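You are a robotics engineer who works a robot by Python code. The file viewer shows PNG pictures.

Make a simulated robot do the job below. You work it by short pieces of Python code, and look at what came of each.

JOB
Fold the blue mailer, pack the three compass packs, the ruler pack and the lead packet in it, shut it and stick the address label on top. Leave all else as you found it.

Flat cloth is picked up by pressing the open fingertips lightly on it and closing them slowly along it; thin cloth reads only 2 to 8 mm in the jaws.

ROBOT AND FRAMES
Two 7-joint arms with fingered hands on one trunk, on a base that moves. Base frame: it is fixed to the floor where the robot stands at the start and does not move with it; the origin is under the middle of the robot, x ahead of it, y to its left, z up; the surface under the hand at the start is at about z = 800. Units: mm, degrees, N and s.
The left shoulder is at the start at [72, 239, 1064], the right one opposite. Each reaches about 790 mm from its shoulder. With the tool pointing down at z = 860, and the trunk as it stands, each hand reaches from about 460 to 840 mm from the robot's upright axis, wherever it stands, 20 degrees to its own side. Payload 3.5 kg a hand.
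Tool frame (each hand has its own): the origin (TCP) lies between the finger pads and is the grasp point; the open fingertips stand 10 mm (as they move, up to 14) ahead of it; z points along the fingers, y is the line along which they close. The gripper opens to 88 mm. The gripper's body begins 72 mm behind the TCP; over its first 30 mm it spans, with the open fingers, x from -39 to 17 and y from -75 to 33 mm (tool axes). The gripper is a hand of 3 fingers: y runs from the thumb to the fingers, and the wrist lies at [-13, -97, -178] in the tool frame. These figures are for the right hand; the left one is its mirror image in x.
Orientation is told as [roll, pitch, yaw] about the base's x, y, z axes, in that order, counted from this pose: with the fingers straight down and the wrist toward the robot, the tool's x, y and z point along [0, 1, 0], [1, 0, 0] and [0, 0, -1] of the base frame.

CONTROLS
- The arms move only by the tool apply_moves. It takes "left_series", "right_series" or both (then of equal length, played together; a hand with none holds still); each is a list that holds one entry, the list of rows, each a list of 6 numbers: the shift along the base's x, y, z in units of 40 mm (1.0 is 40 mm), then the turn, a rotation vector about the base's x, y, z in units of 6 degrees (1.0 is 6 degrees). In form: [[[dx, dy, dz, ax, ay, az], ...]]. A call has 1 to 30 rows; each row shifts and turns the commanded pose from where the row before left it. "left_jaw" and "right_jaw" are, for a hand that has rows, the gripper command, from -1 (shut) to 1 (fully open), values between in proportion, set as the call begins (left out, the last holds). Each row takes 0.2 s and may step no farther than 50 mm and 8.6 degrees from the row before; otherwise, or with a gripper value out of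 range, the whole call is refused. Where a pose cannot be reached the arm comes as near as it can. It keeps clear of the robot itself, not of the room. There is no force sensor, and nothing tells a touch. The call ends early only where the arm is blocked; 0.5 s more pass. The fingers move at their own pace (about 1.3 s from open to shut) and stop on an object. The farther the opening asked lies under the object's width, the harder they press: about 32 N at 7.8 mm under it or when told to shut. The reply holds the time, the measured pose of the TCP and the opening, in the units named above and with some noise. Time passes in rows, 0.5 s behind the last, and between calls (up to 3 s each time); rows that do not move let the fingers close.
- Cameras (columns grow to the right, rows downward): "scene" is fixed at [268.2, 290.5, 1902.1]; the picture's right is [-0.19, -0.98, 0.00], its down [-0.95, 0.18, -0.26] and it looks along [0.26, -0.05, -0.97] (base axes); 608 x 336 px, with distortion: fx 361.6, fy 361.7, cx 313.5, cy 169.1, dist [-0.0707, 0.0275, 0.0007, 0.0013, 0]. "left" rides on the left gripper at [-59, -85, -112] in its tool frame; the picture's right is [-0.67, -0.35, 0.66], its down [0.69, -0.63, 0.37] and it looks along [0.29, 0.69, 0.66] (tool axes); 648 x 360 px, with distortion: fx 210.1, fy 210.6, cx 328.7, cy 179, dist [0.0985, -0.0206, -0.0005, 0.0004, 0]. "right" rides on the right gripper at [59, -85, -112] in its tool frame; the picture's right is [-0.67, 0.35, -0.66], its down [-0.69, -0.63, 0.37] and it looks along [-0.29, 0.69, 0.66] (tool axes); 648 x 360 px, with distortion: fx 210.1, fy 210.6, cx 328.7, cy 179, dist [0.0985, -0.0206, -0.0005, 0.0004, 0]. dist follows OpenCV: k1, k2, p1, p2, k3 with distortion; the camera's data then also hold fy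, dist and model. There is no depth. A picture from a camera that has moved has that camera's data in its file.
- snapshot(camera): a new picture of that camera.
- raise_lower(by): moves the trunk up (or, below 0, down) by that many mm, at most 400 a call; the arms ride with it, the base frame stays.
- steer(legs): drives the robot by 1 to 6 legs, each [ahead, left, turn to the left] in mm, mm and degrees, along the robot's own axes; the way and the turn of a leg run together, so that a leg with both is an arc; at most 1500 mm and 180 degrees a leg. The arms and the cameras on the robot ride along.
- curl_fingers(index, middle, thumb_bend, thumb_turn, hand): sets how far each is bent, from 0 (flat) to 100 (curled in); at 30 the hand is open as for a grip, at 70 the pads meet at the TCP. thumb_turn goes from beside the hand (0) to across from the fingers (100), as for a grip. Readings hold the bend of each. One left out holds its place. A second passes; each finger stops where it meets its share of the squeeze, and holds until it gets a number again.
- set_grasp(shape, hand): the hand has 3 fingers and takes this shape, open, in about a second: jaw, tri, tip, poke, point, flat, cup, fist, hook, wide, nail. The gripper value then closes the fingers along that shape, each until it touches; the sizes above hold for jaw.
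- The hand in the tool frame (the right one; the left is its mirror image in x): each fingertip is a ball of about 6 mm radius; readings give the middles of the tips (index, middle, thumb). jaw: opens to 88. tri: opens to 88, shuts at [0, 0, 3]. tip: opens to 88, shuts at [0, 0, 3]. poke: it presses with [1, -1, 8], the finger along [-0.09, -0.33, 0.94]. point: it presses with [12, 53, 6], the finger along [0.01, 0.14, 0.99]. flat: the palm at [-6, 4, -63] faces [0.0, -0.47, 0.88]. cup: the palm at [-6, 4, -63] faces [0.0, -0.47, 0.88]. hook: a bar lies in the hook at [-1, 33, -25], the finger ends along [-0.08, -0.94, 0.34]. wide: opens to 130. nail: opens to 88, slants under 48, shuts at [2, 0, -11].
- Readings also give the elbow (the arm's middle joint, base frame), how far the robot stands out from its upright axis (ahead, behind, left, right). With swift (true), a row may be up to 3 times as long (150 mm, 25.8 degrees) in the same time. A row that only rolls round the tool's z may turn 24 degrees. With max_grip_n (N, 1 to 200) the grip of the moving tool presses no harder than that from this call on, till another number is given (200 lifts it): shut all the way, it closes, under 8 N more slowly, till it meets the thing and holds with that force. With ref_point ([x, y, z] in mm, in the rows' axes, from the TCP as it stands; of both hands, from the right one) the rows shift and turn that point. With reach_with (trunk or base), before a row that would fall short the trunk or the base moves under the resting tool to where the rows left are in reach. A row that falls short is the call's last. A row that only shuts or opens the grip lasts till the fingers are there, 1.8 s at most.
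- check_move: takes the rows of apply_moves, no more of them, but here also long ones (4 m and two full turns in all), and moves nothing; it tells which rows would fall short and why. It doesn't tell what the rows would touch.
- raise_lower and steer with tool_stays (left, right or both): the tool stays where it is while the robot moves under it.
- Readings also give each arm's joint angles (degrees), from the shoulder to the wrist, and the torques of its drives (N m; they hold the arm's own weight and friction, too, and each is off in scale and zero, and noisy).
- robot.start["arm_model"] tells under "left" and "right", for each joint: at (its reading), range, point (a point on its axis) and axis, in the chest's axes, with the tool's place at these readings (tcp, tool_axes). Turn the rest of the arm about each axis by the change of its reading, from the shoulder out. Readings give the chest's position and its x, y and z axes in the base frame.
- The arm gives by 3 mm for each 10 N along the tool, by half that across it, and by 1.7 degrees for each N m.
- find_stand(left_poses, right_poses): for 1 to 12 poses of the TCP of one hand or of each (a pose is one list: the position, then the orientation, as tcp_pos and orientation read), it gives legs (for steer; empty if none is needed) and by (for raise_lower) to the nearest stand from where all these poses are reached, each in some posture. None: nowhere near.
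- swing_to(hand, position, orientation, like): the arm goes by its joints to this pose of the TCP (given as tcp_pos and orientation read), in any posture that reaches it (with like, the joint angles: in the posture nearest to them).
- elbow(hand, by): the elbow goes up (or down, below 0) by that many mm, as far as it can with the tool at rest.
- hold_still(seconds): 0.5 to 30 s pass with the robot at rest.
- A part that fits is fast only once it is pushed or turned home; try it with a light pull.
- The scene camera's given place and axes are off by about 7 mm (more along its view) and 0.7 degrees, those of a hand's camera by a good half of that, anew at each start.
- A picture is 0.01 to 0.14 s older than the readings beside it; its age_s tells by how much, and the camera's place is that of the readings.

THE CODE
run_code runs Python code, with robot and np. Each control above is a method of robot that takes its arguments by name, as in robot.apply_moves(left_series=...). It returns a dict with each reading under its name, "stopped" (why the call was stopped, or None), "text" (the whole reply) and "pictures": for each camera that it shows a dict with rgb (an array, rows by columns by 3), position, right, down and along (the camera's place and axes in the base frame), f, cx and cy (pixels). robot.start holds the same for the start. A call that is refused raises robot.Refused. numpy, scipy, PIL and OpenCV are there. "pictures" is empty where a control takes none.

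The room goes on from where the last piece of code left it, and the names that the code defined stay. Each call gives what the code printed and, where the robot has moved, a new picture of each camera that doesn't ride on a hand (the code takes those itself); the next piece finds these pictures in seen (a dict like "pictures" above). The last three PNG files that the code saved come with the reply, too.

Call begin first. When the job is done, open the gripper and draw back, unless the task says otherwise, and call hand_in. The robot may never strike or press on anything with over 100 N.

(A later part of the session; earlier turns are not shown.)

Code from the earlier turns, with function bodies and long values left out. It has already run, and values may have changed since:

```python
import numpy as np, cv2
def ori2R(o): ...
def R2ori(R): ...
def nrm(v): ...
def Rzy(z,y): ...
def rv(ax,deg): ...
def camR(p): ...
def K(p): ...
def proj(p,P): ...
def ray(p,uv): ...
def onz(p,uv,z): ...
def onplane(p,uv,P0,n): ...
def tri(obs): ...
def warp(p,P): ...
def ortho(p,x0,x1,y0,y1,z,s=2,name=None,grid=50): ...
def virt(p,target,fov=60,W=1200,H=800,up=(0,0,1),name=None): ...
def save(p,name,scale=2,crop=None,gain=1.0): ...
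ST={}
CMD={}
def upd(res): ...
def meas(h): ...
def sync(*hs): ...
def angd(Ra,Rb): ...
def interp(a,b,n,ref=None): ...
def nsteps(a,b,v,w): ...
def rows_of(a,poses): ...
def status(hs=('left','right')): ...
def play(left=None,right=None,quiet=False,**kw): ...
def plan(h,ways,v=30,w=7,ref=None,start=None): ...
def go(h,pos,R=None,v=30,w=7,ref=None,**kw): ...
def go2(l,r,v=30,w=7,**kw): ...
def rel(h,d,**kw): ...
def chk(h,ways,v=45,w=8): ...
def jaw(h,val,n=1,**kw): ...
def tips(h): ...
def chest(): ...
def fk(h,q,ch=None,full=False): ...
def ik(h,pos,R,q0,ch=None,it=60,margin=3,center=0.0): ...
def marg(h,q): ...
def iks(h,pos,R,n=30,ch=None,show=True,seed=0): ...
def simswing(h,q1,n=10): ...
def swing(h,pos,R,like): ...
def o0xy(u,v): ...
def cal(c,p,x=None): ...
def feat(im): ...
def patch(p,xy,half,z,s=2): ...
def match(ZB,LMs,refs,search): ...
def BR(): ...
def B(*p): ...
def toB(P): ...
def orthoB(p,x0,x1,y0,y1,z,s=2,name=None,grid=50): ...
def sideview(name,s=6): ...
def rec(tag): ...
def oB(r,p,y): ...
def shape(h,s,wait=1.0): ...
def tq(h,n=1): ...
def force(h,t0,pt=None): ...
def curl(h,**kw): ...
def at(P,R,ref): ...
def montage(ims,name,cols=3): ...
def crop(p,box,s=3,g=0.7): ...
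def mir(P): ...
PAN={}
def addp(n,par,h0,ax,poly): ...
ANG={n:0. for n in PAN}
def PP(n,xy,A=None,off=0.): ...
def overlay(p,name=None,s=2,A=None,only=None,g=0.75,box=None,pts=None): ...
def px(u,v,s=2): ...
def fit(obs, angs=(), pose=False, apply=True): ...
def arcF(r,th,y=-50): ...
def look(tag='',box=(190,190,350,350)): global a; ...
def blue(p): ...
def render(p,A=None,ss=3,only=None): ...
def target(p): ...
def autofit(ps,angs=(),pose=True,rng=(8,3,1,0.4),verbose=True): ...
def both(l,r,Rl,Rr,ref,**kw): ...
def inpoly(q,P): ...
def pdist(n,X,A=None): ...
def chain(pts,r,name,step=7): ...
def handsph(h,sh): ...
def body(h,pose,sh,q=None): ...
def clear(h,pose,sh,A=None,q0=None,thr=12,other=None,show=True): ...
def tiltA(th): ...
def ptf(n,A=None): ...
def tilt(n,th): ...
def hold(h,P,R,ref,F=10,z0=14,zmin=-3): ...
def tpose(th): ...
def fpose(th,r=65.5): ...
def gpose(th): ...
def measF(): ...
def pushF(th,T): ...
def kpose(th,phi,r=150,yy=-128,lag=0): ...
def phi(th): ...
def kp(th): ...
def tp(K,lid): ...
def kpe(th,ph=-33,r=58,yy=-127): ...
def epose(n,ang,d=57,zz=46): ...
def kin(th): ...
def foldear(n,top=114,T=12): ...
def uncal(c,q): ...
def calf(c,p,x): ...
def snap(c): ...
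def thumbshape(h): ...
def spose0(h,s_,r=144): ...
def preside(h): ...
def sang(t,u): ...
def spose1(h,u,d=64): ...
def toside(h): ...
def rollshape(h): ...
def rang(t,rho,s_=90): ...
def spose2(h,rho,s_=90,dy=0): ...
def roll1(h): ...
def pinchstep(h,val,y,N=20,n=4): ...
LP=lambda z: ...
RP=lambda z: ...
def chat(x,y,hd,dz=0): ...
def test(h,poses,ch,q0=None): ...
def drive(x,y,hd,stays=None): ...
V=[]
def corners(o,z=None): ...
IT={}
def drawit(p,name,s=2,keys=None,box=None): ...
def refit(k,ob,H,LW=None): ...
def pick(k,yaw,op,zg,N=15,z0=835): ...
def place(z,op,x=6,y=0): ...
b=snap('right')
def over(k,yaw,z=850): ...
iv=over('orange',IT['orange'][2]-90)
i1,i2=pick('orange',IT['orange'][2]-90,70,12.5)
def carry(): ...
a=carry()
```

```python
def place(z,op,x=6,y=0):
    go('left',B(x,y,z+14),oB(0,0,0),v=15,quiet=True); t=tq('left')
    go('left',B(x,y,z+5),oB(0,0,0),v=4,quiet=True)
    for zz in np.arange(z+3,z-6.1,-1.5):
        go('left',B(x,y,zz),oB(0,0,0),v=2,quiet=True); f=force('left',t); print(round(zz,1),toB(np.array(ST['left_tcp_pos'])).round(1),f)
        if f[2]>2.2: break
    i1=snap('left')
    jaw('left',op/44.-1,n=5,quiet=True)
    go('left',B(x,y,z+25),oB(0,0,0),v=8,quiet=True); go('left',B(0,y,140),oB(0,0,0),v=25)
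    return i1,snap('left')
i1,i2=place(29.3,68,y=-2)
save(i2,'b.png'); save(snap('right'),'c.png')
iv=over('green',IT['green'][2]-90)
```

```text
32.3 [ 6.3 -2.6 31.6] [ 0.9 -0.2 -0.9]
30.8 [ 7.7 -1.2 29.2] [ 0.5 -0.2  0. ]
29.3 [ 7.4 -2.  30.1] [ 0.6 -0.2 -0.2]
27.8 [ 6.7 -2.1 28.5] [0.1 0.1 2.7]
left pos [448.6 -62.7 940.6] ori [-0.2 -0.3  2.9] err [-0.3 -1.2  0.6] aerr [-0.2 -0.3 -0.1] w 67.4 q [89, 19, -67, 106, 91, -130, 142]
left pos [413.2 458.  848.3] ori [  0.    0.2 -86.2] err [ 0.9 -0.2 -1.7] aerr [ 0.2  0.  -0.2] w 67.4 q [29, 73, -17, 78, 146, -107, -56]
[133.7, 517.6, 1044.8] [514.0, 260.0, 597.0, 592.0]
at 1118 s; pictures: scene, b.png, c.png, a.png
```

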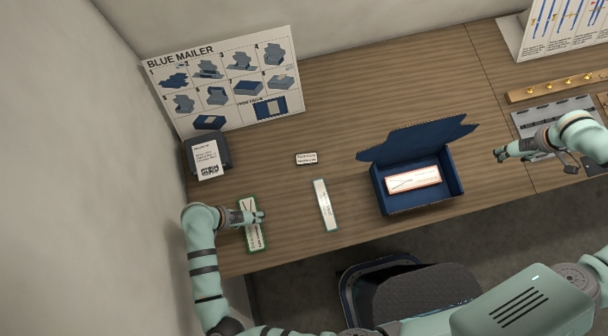

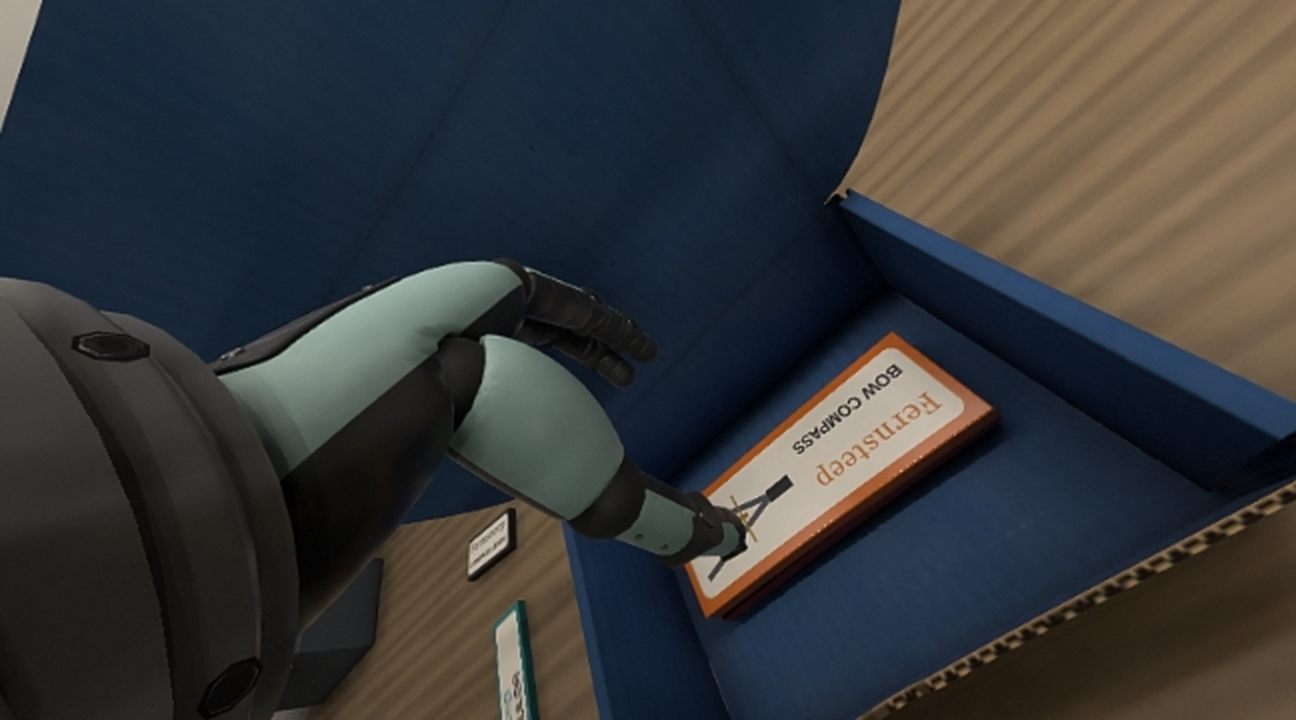

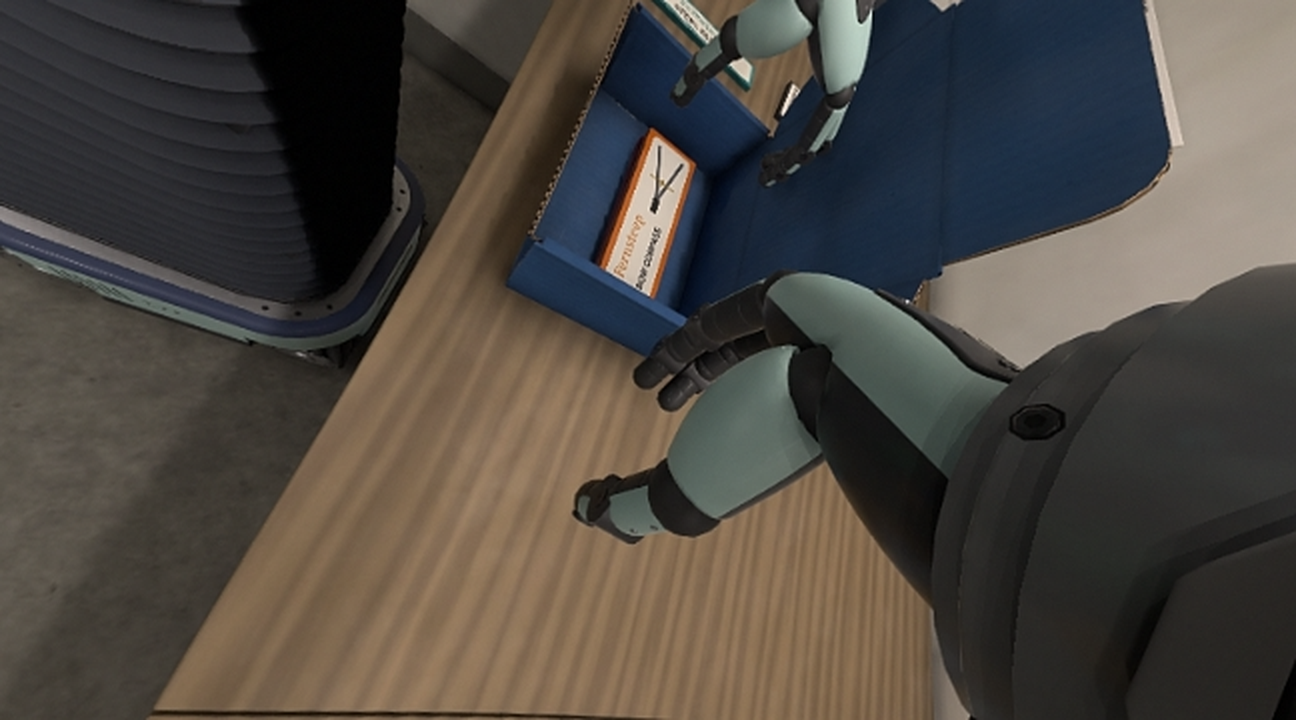

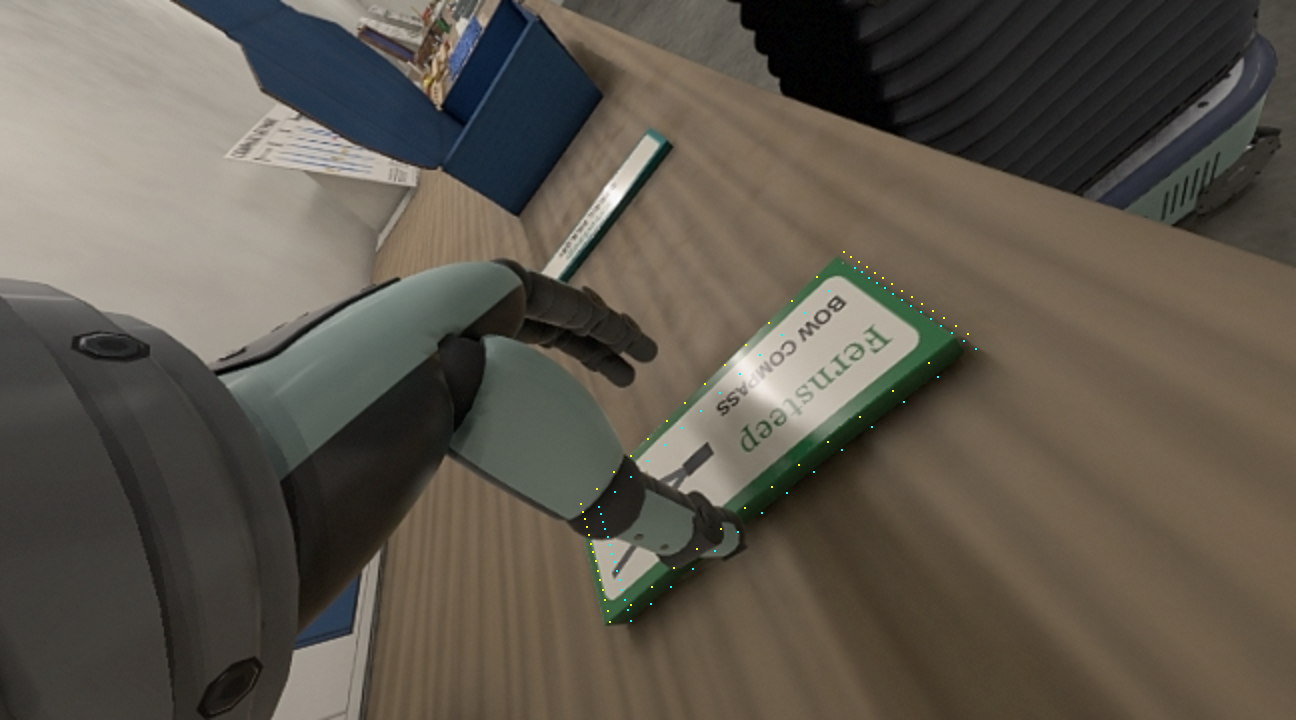

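```python
IT['green'][0]+=1.5
i1,i2=pick('green',IT['green'][2]-90,70,12.5)
assert ST['left_grip_width']>44
a=carry(); save(a,'a.png')
assert ST['left_grip_width']>44
i1,i2=place(41.5,68,y=-1)
save(i2,'b.png')
iv=over('ruler',IT['ruler'][2]-90,840)
```

```text
left pos [414.9 458.4 811.7] ori [  0.    0.2 -86.2] err [ 1.7  0.4 -0.8] aerr [ 0.2  0.  -0.2] w 68.8 q [29, 69, -18, 74, 141, -105, -60]
F [ 0.6 -0.  -0.4] [[412.3, 418.0, 808.8], [428.4, 418.1, 808.9], [411.9, 498.8, 809.5]]
left pos [414.7 458.1 812.1] ori [  0.    0.2 -86.2] err [ 1.5  0.1 -0.4] aerr [ 0.2  0.  -0.2] w 50.3 q [29, 69, -18, 74, 141, -105, -60]
[[411.6, 426.8, 807.5], [426.6, 428.0, 808.5], [412.4, 489.7, 808.3]] [47.0, 47.0, 48.0, 99.0]
w 50.3 F [ 0.8 -0.2 -1.6]
left pos [453.2 -58.3 939.6] ori [-0.2  0.   2.8] err [ 1.4  1.  -0.4] aerr [-0.2 -0.  -0.2] w 50.0 q [88, 19, -66, 106, 90, -129, 140]
44.5 [ 8.1 -0.4 43.6] [ 0.3 -0.2 -0. ]
43.0 [ 7.  -0.3 41.6] [-0.1  0.   0.2]
41.5 [ 9.2 -2.  41.6] [ 0.2 -0.2  0.1]
40.0 [ 7.3 -2.4 40.9] [-0.   0.   4.5]
left pos [449.5 -60.  938.3] ori [-0.4 -0.1  2.8] err [ 0.6  0.5 -1.7] aerr [-0.4 -0.1 -0.2] w 69.6 q [88, 19, -66, 106, 90, -130, 141]
left pos [433.3 225.4 838.4] ori [ -0.3  -0.2 -85.3] err [ 2.2  0.2 -1.6] aerr [-0.2  0.3  0.1] w 69.6 q [39, 58, -30, 105, 119, -87, -25]
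[193.8, 471.7, 989.7] [516.0, 260.0, 544.0, 593.0]
at 1148 s; pictures: scene, b.png, a.png
```

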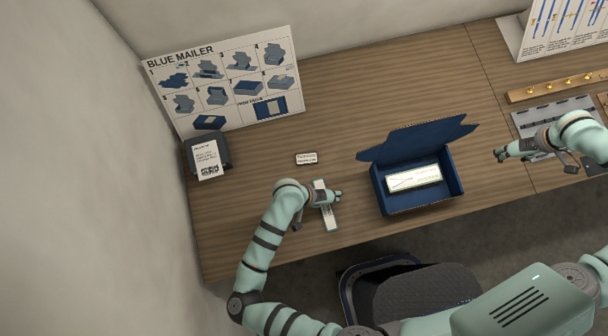

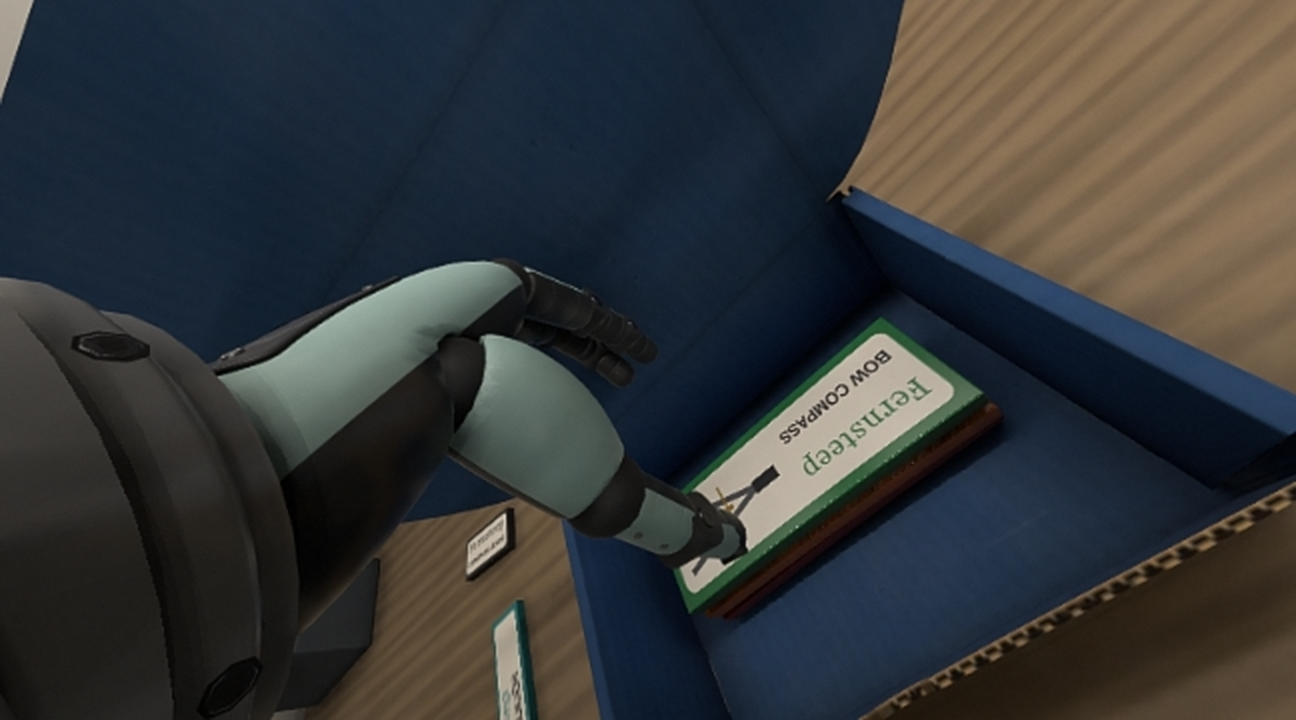

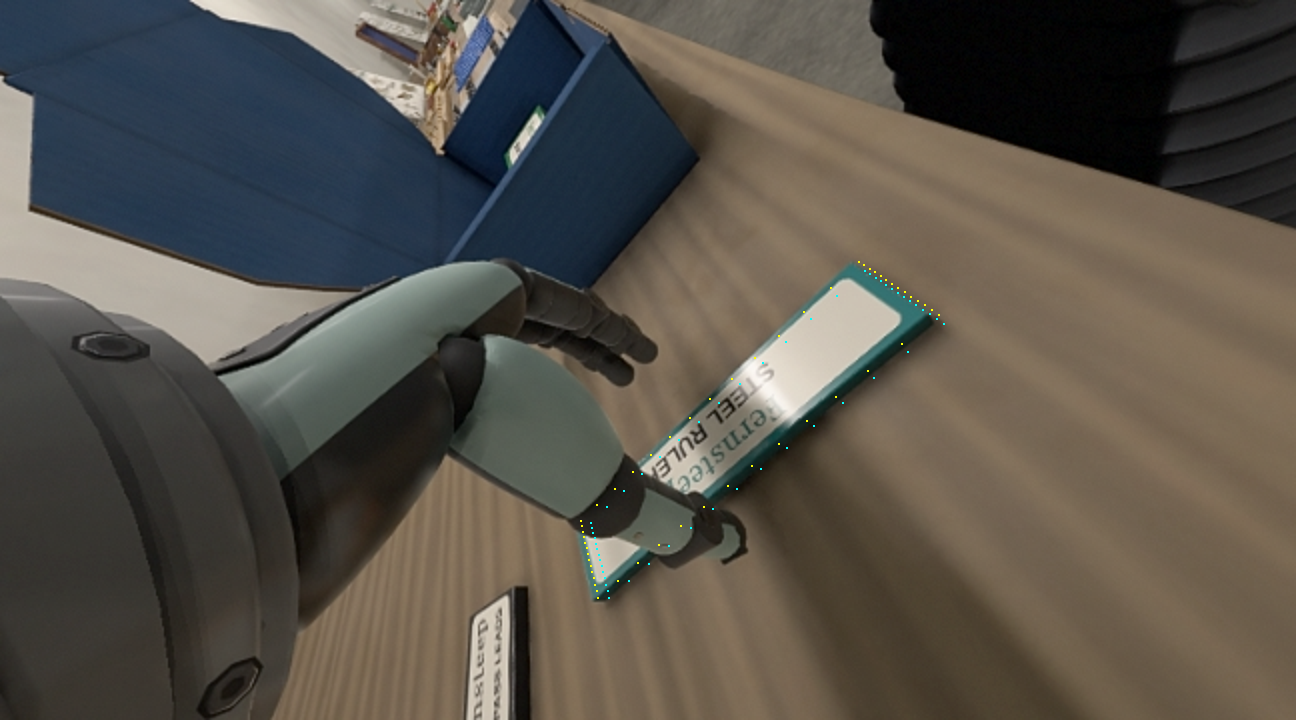

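```python
def pickthin(k,yaw,op,N=10):
    o=IT[k]; Rg=ori2R([0,0,yaw]); j=op/44.-1
    jaw('left',j,n=4,quiet=True)
    go('left',[o[0],o[1],826],Rg,v=10,quiet=True)
    e=np.array(ST['left_tcp_pos'])-CMD['left'][0]; e[2]=0; c=np.array([o[0],o[1],800.])-0.6*e
    go('left',c+[0,0,17],Rg,v=4,quiet=True); t=tq('left')
    for zz in np.arange(14,6.9,-1.):
        go('left',c+[0,0,zz],Rg,v=2,quiet=True); f=force('left',t); print(zz,np.round(ST['left_tcp_pos'],1),f,tips('left')[:,2].round(1))
        if f[2]>1.8: break
    play(left=[CMD['left']]*8,left_jaw=-1,max_grip_n=N); print(tips('left').round(1).tolist(),ST['left_bend'],force('left',t))
    i1=snap('left')
    go('left',CMD['left'][0]+[0,0,25],v=5,quiet=True); print('w',ST['left_grip_width'],'F',force('left',t))
    return i1,snap('left')
IT['ruler'][0]+=0.5
i1,i2=pickthin('ruler',IT['ruler'][2]-90,50)
drawit(i1,'a.png',keys=['ruler']); save(i2,'b.png')
```

```text
14.0 [432.2 226.3 812.3] [0.4 0.2 0.3] [808.3 808.5 809. ]
13.0 [431.5 225.9 811.6] [0.7 0.1 0.3] [807.6 807.8 808.3]
12.0 [431.6 225.  812.9] [-0.1  0.9  1.5] [808.9 809.1 809.6]
11.0 [431.3 224.9 810.2] [-0.8  0.5  5.1] [806.2 806.9 806.9]
left pos [431.2 224.9 810.2] ori [ -0.1  -0.1 -85.2] err [ 1.1  0.4 -0.8] aerr [-0.1  0.1  0.2] w 30.3 q [37, 56, -31, 103, 116, -86, -29]
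[[427.9, 205.8, 808.1], [443.2, 206.7, 807.0], [429.3, 249.2, 808.3]] [59.0, 58.0, 55.0, 100.0] [0.2 0.1 3.5]
w 29.7 F [ 0.4 -0.1 -0.6]
at 1157 s; pictures: scene, a.png, b.png
```

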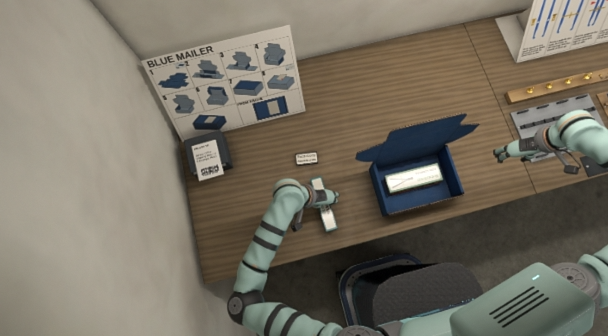

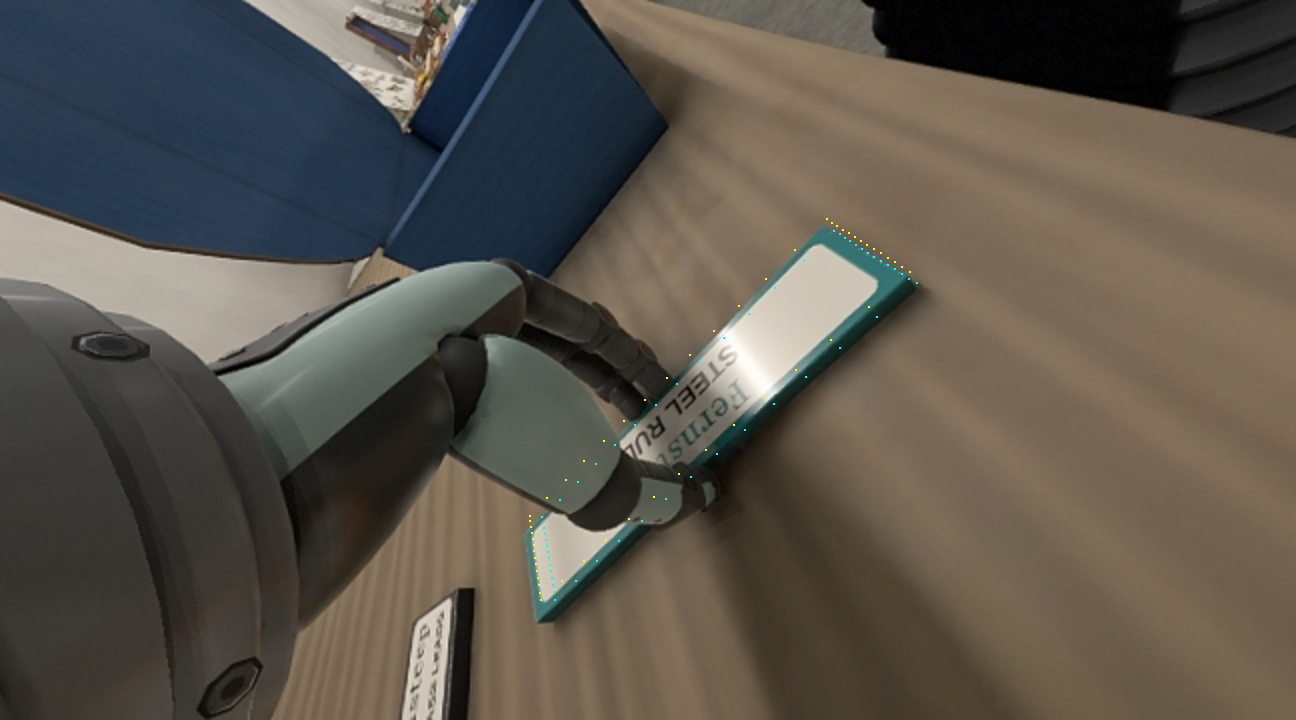

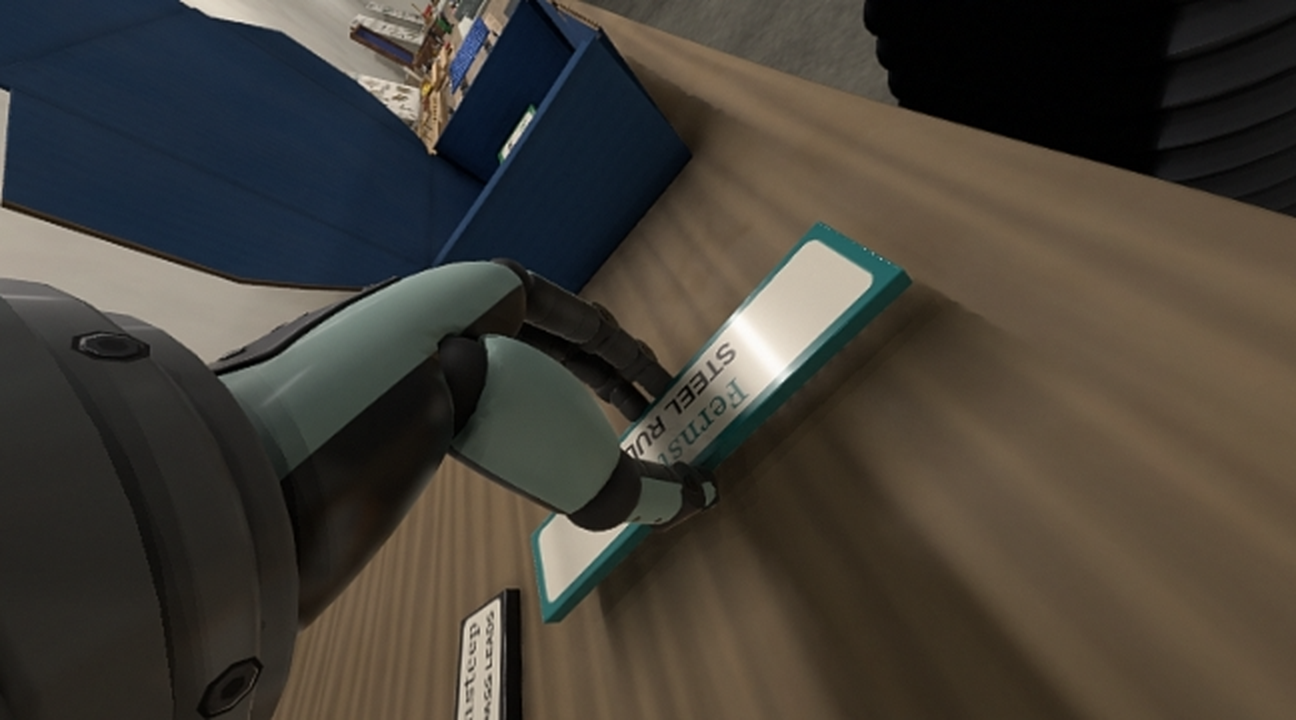

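```python
a=carry(); save(a,'c.png')
assert ST['left_grip_width']>25
i1,i2=place(52.5,46,x=7,y=0)
save(i2,'b.png')
iv=over('lead',IT['lead'][2],840)
```

```text
left pos [453.7 -58.8 937.4] ori [ 0.  -0.2  2.7] err [ 1.9  0.5 -2.6] aerr [ 0.  -0.2 -0.3] w 28.1 q [87, 18, -66, 105, 89, -131, 140]
55.5 [ 8.7  0.5 53.5] [ 0.3  0.2 -0.6]
54.0 [ 8.4  0.1 53.1] [0.  0.2 0. ]
52.5 [ 8.6  0.1 52.9] [-0.8  0.5  2.3]
left pos [451.7 -59.8 938.2] ori [-0.1 -0.3  2.8] err [ 2.9 -0.3 -1.8] aerr [-0.1 -0.3 -0.2] w 48.2 q [86, 18, -65, 106, 90, -132, 141]
left pos [590.9 254.  835.8] ori [ 0.1 -0.1 -4.1] err [ 3.1 -0.2 -4.2] aerr [ 0.1 -0.1 -0.1] w 48.1 q [54, 51, -42, 93, 65, -77, 61]
[254.5, 431.4, 1001.2] [665.0, 260.0, 499.0, 593.0]
at 1181 s; pictures: scene, c.png, b.png, a.png
```

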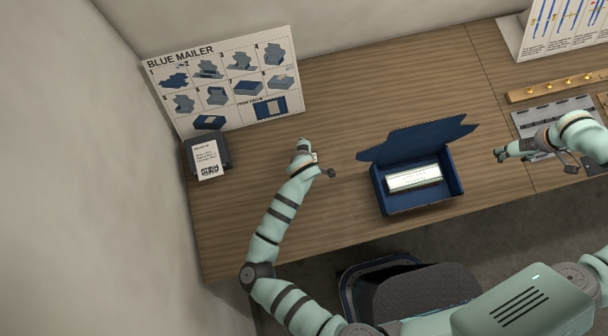

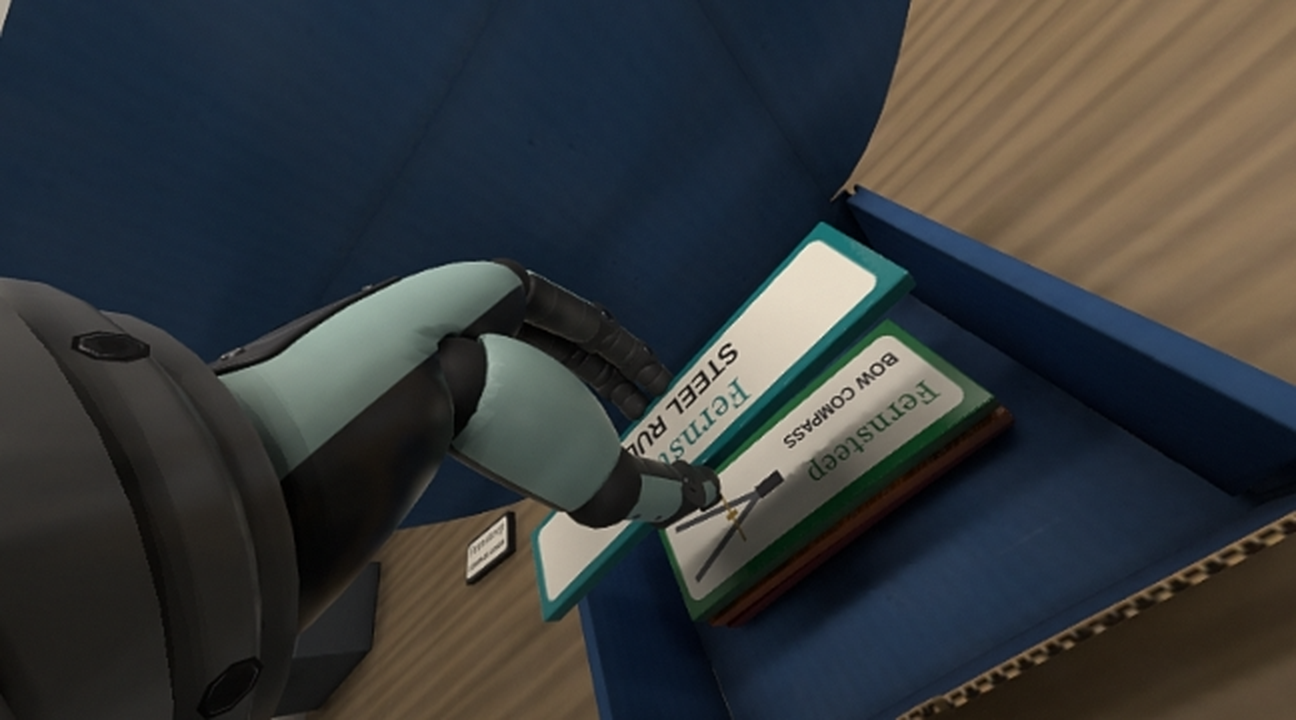

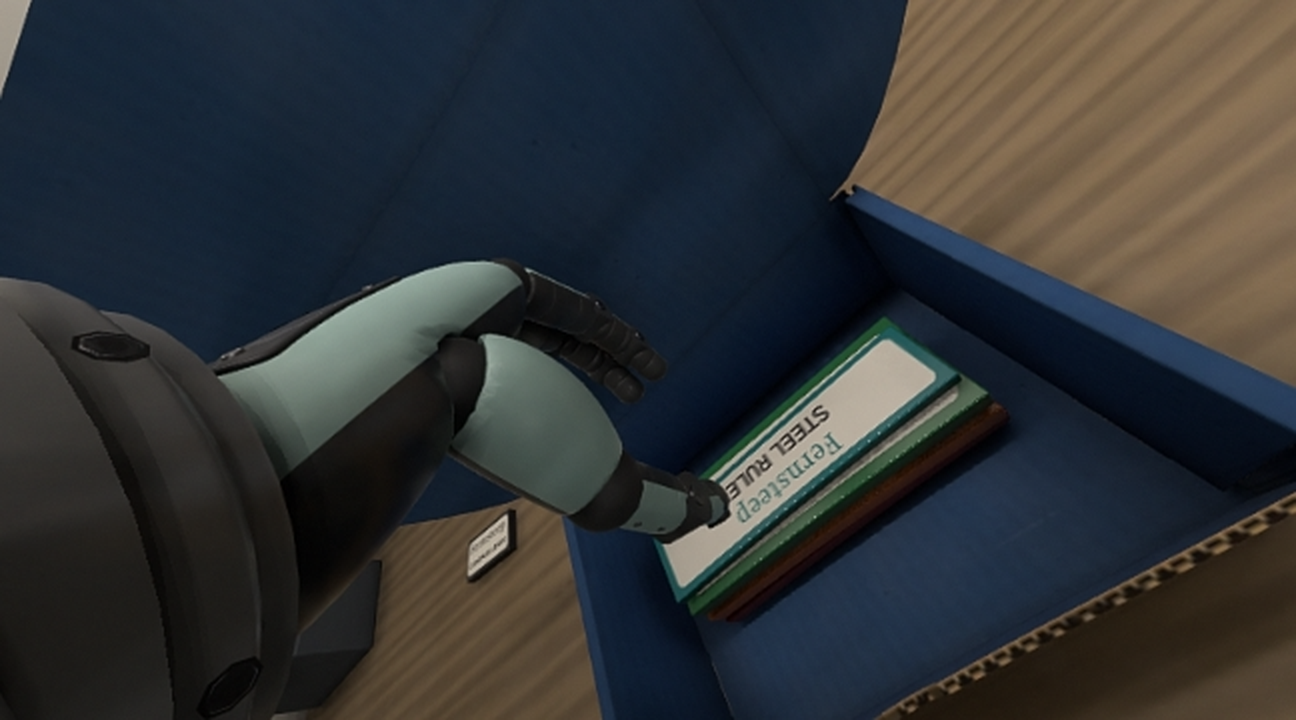

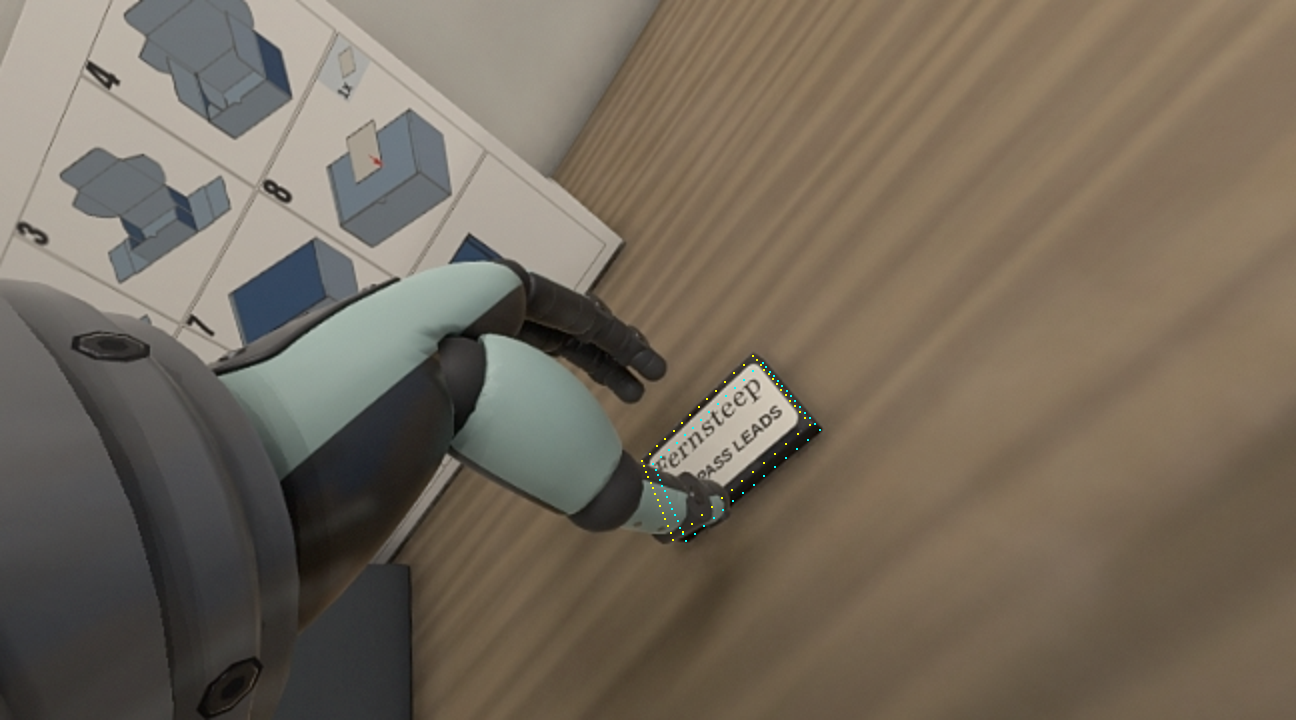

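```python
def sync2(n=4,hs=('left','right')):
    P={h:[] for h in hs}
    for i in range(n):
        upd(robot.hold_still(seconds=0.5))
        for h in hs: P[h].append(ST[h+'_tcp_pos'])
    for h in hs:
        m=np.mean(P[h],0); print(h,'shift',(m-CMD[h][0]).round(1)); CMD[h]=(m,CMD[h][1])
sync2(hs=('left',))
i1,i2=pickthin('lead',IT['lead'][2],52)
drawit(i1,'a.png',keys=['lead']); save(i2,'b.png')
```

```text
left shift [ 3.1 -0.3 -4. ]
14.0 [587.9 253.1 814.7] [ 0.3 -0.1 -0.7] [810.7 811.8 811.3]
13.0 [587.4 252.8 814.3] [ 1.3 -0.3 -1.4] [810.3 811.4 810.9]
12.0 [588.2 253.7 813. ] [ 0.5 -0.4 -0.8] [809.  810.1 809.6]
11.0 [589.  253.4 812.9] [ 1.3 -0.3 -1.6] [808.9 810.  809.5]
10.0 [588.4 253.7 811.6] [ 1.3 -0.4 -1.7] [807.6 808.7 808.2]
9.0 [588.1 255.9 810.6] [ 1.9 -0.5 -2.3] [806.6 807.7 807.2]
8.0 [588.2 256.  810.2] [ 2.  -0.6 -1.1] [806.2 807.3 806.8]
7.0 [587.9 255.8 810.1] [ 1.3 -0.   1.7] [806.1 807.2 806.7]
left pos [587.2 253.1 809.7] ori [ 0.1 -0.2 -4.1] err [-1.1 -1.   2.7] aerr [ 0.1 -0.2 -0.1] w 34.8 q [51, 49, -43, 91, 61, -73, 59]
[[608.1, 246.5, 806.8], [610.3, 259.8, 806.8], [561.6, 255.0, 808.0]] [56.0, 55.0, 55.0, 100.0] [ 1.6 -0.7  1.6]
w 34.9 F [ 1.4 -0.4 -1.6]
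at 1193 s; pictures: scene, a.png, b.png
```

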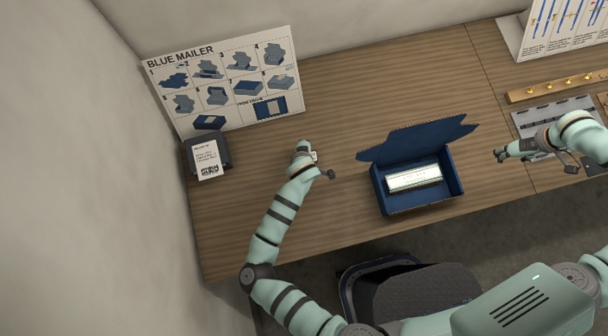

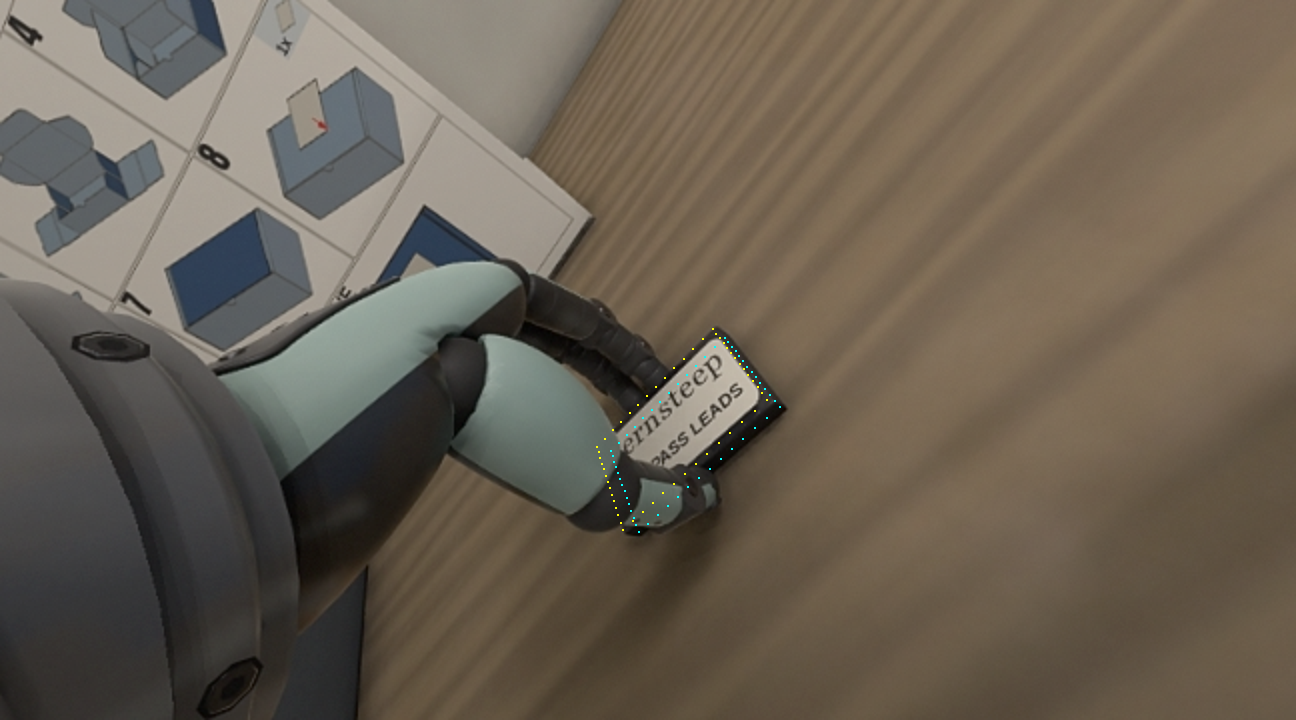

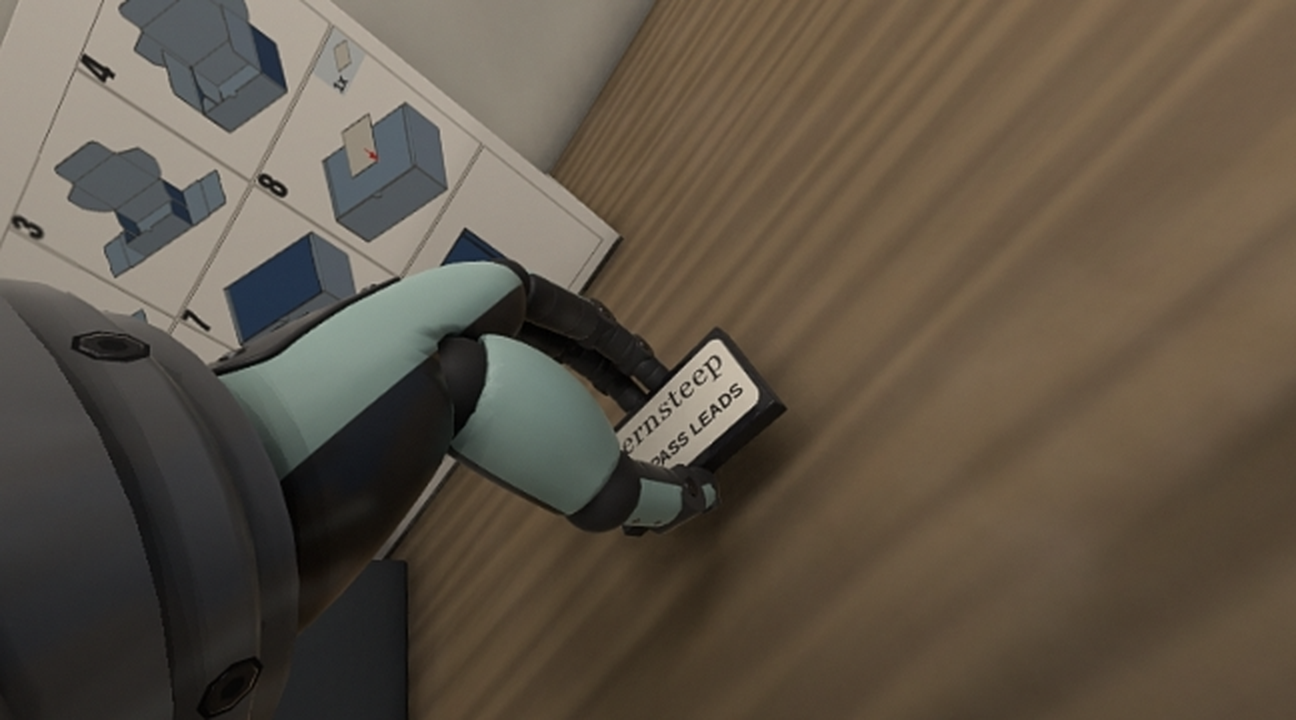

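```python
a=carry()
assert ST['left_grip_width']>28
i1,i2=place(52.9+7.5,50,x=7.5,y=0)
go('left',B(-10,60,160),oB(0,0,-30),quiet=True,max_grip_n=200)
go('left',B(-30,230,190),oB(0,15,-70))
a=snap('left'); b=snap('right'); s=snap('scene')
autofit([a,b,s],['K','lid','T','dL','dR'],rng=(2,1,0.4))
save(i2,'a.png'); overlay(a,'b.png'); overlay(b,'c.png')
print(PAN.keys()); print(PAN['dL'], PAN['T'], PAN['lid'], PAN['K'], PAN['F'])
```

```text
left pos [451.3 -58.7 941.4] ori [-0.2 -0.1  2.8] err [-0.5  0.6  1.4] aerr [-0.2 -0.1 -0.2] w 33.2 q [88, 19, -66, 106, 91, -131, 141]
63.4 [ 7.6  0.2 65.2] [ 0.9 -1.  -0.7]
61.9 [ 7.  1. 63.] [ 1.3 -1.  -1.3]
60.4 [ 8.9  0.  61.4] [ 1.1 -1.1 -1.3]
58.9 [ 7.1  0.  60.4] [ 0.5 -0.6 -0.7]
57.4 [ 6.6 -0.1 59.3] [ 1.5 -1.4  1.5]
55.9 [ 6.9 -0.4 58.8] [ 0.7 -1.   3.9]
left pos [448.4 -59.3 941.6] ori [-0.2  0.   2.8] err [-0.4  0.2  1.6] aerr [-0.2 -0.  -0.2] w 50.8 q [87, 19, -65, 106, 91, -132, 142]
left pos [406.9 169.8 992.4] ori [  0.   15.1 -67.1] err [0.3 1.2 2.4] aerr [ 0.1  0.  -0.1] w 50.8 q [65, 58, -32, 121, 126, -114, 37]
box [448.8 -58.5 800. ] 3.34 d [0. 1. 0.] 0.30 {'K': 86.2, 'lid': 1.4, 'T': 1.0, 'dL': 4.0, 'dR': 3.6} cost 1941->1790
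dict_keys(['base', 'F', 'K', 'lid', 'T', 'eFL', 'eKL', 'dL', 'SL', 'PL', 'IL', 'eFR', 'eKR', 'dR', 'SR', 'PR', 'IR'])
{'par': 'lid', 'h0': array([  0. , 108.3,   0.8]), 'ax': array([1., 0., 0.]), 'poly': array([[159. , 108.3,   0.8],
       [163. , 124. ,   0.8],
       [177. , 144. ,   0.8],
       [196. , 160. ,   0.8],
       [222. , 177.5,   0.8],
       [276. , 177.5,   0.8],
       [299.5, 108.3,   0.8]])} {'par': 'lid', 'h0': array([306.7,   0. ,   0.8]), 'ax': array([ 0., -1.,  0.]), 'poly': array([[ 306.7,  104. ,    0.8],
       [ 362. ,  102. ,    0.8],
       [ 375. ,   96. ,    0.8],
       [ 381. ,   82. ,    0.8],
       [ 381. ,  -82. ,    0.8],
       [ 375. ,  -96. ,    0.8],
       [ 362. , -102. ,    0.8],
       [ 306.7, -104. ,    0.8]])} {'par': 'K', 'h0': array([156.3,   0. ,   0.8]), 'ax': array([ 0., -1.,  0.]), 'poly': array([[ 156.3,  108.3,    0.8],
       [ 306.7,  108.3,    0.8],
       [ 306.7, -108.3,    0.8],
       [ 156.3, -108.3,    0.8]])} {'par': 'base', 'h0': array([77.5,  0. ,  0.8]), 'ax': array([ 0., -1.,  0.]), 'poly': array([[  77.5,  116.5,    0.8],
       [ 156.3,  116.5,    0.8],
       [ 156.3, -116.5,    0.8],
       [  77.5, -116.5,    0.8]])} {'par': 'base', 'h0': array([-77.5,   0. ,   0.8]), 'ax': array([0., 1., 0.]), 'poly': array([[ -77.5,  116.5,    0.8],
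       [-157. ,  116.5,    0.8],
       [-157. ,   10.5,    0.8],
       [-150. ,    7.5,    0.8],
       [-146.7,    0. ,    0.8],
       [-150. ,   -7.5,    0.8],
       [-157. ,  -10.5,    0.8],
       [-157. , -116.5,    0.8],
       [ -77.5, -116.5,    0.8]])}
at 1214 s; pictures: scene, a.png, b.png, c.png
```

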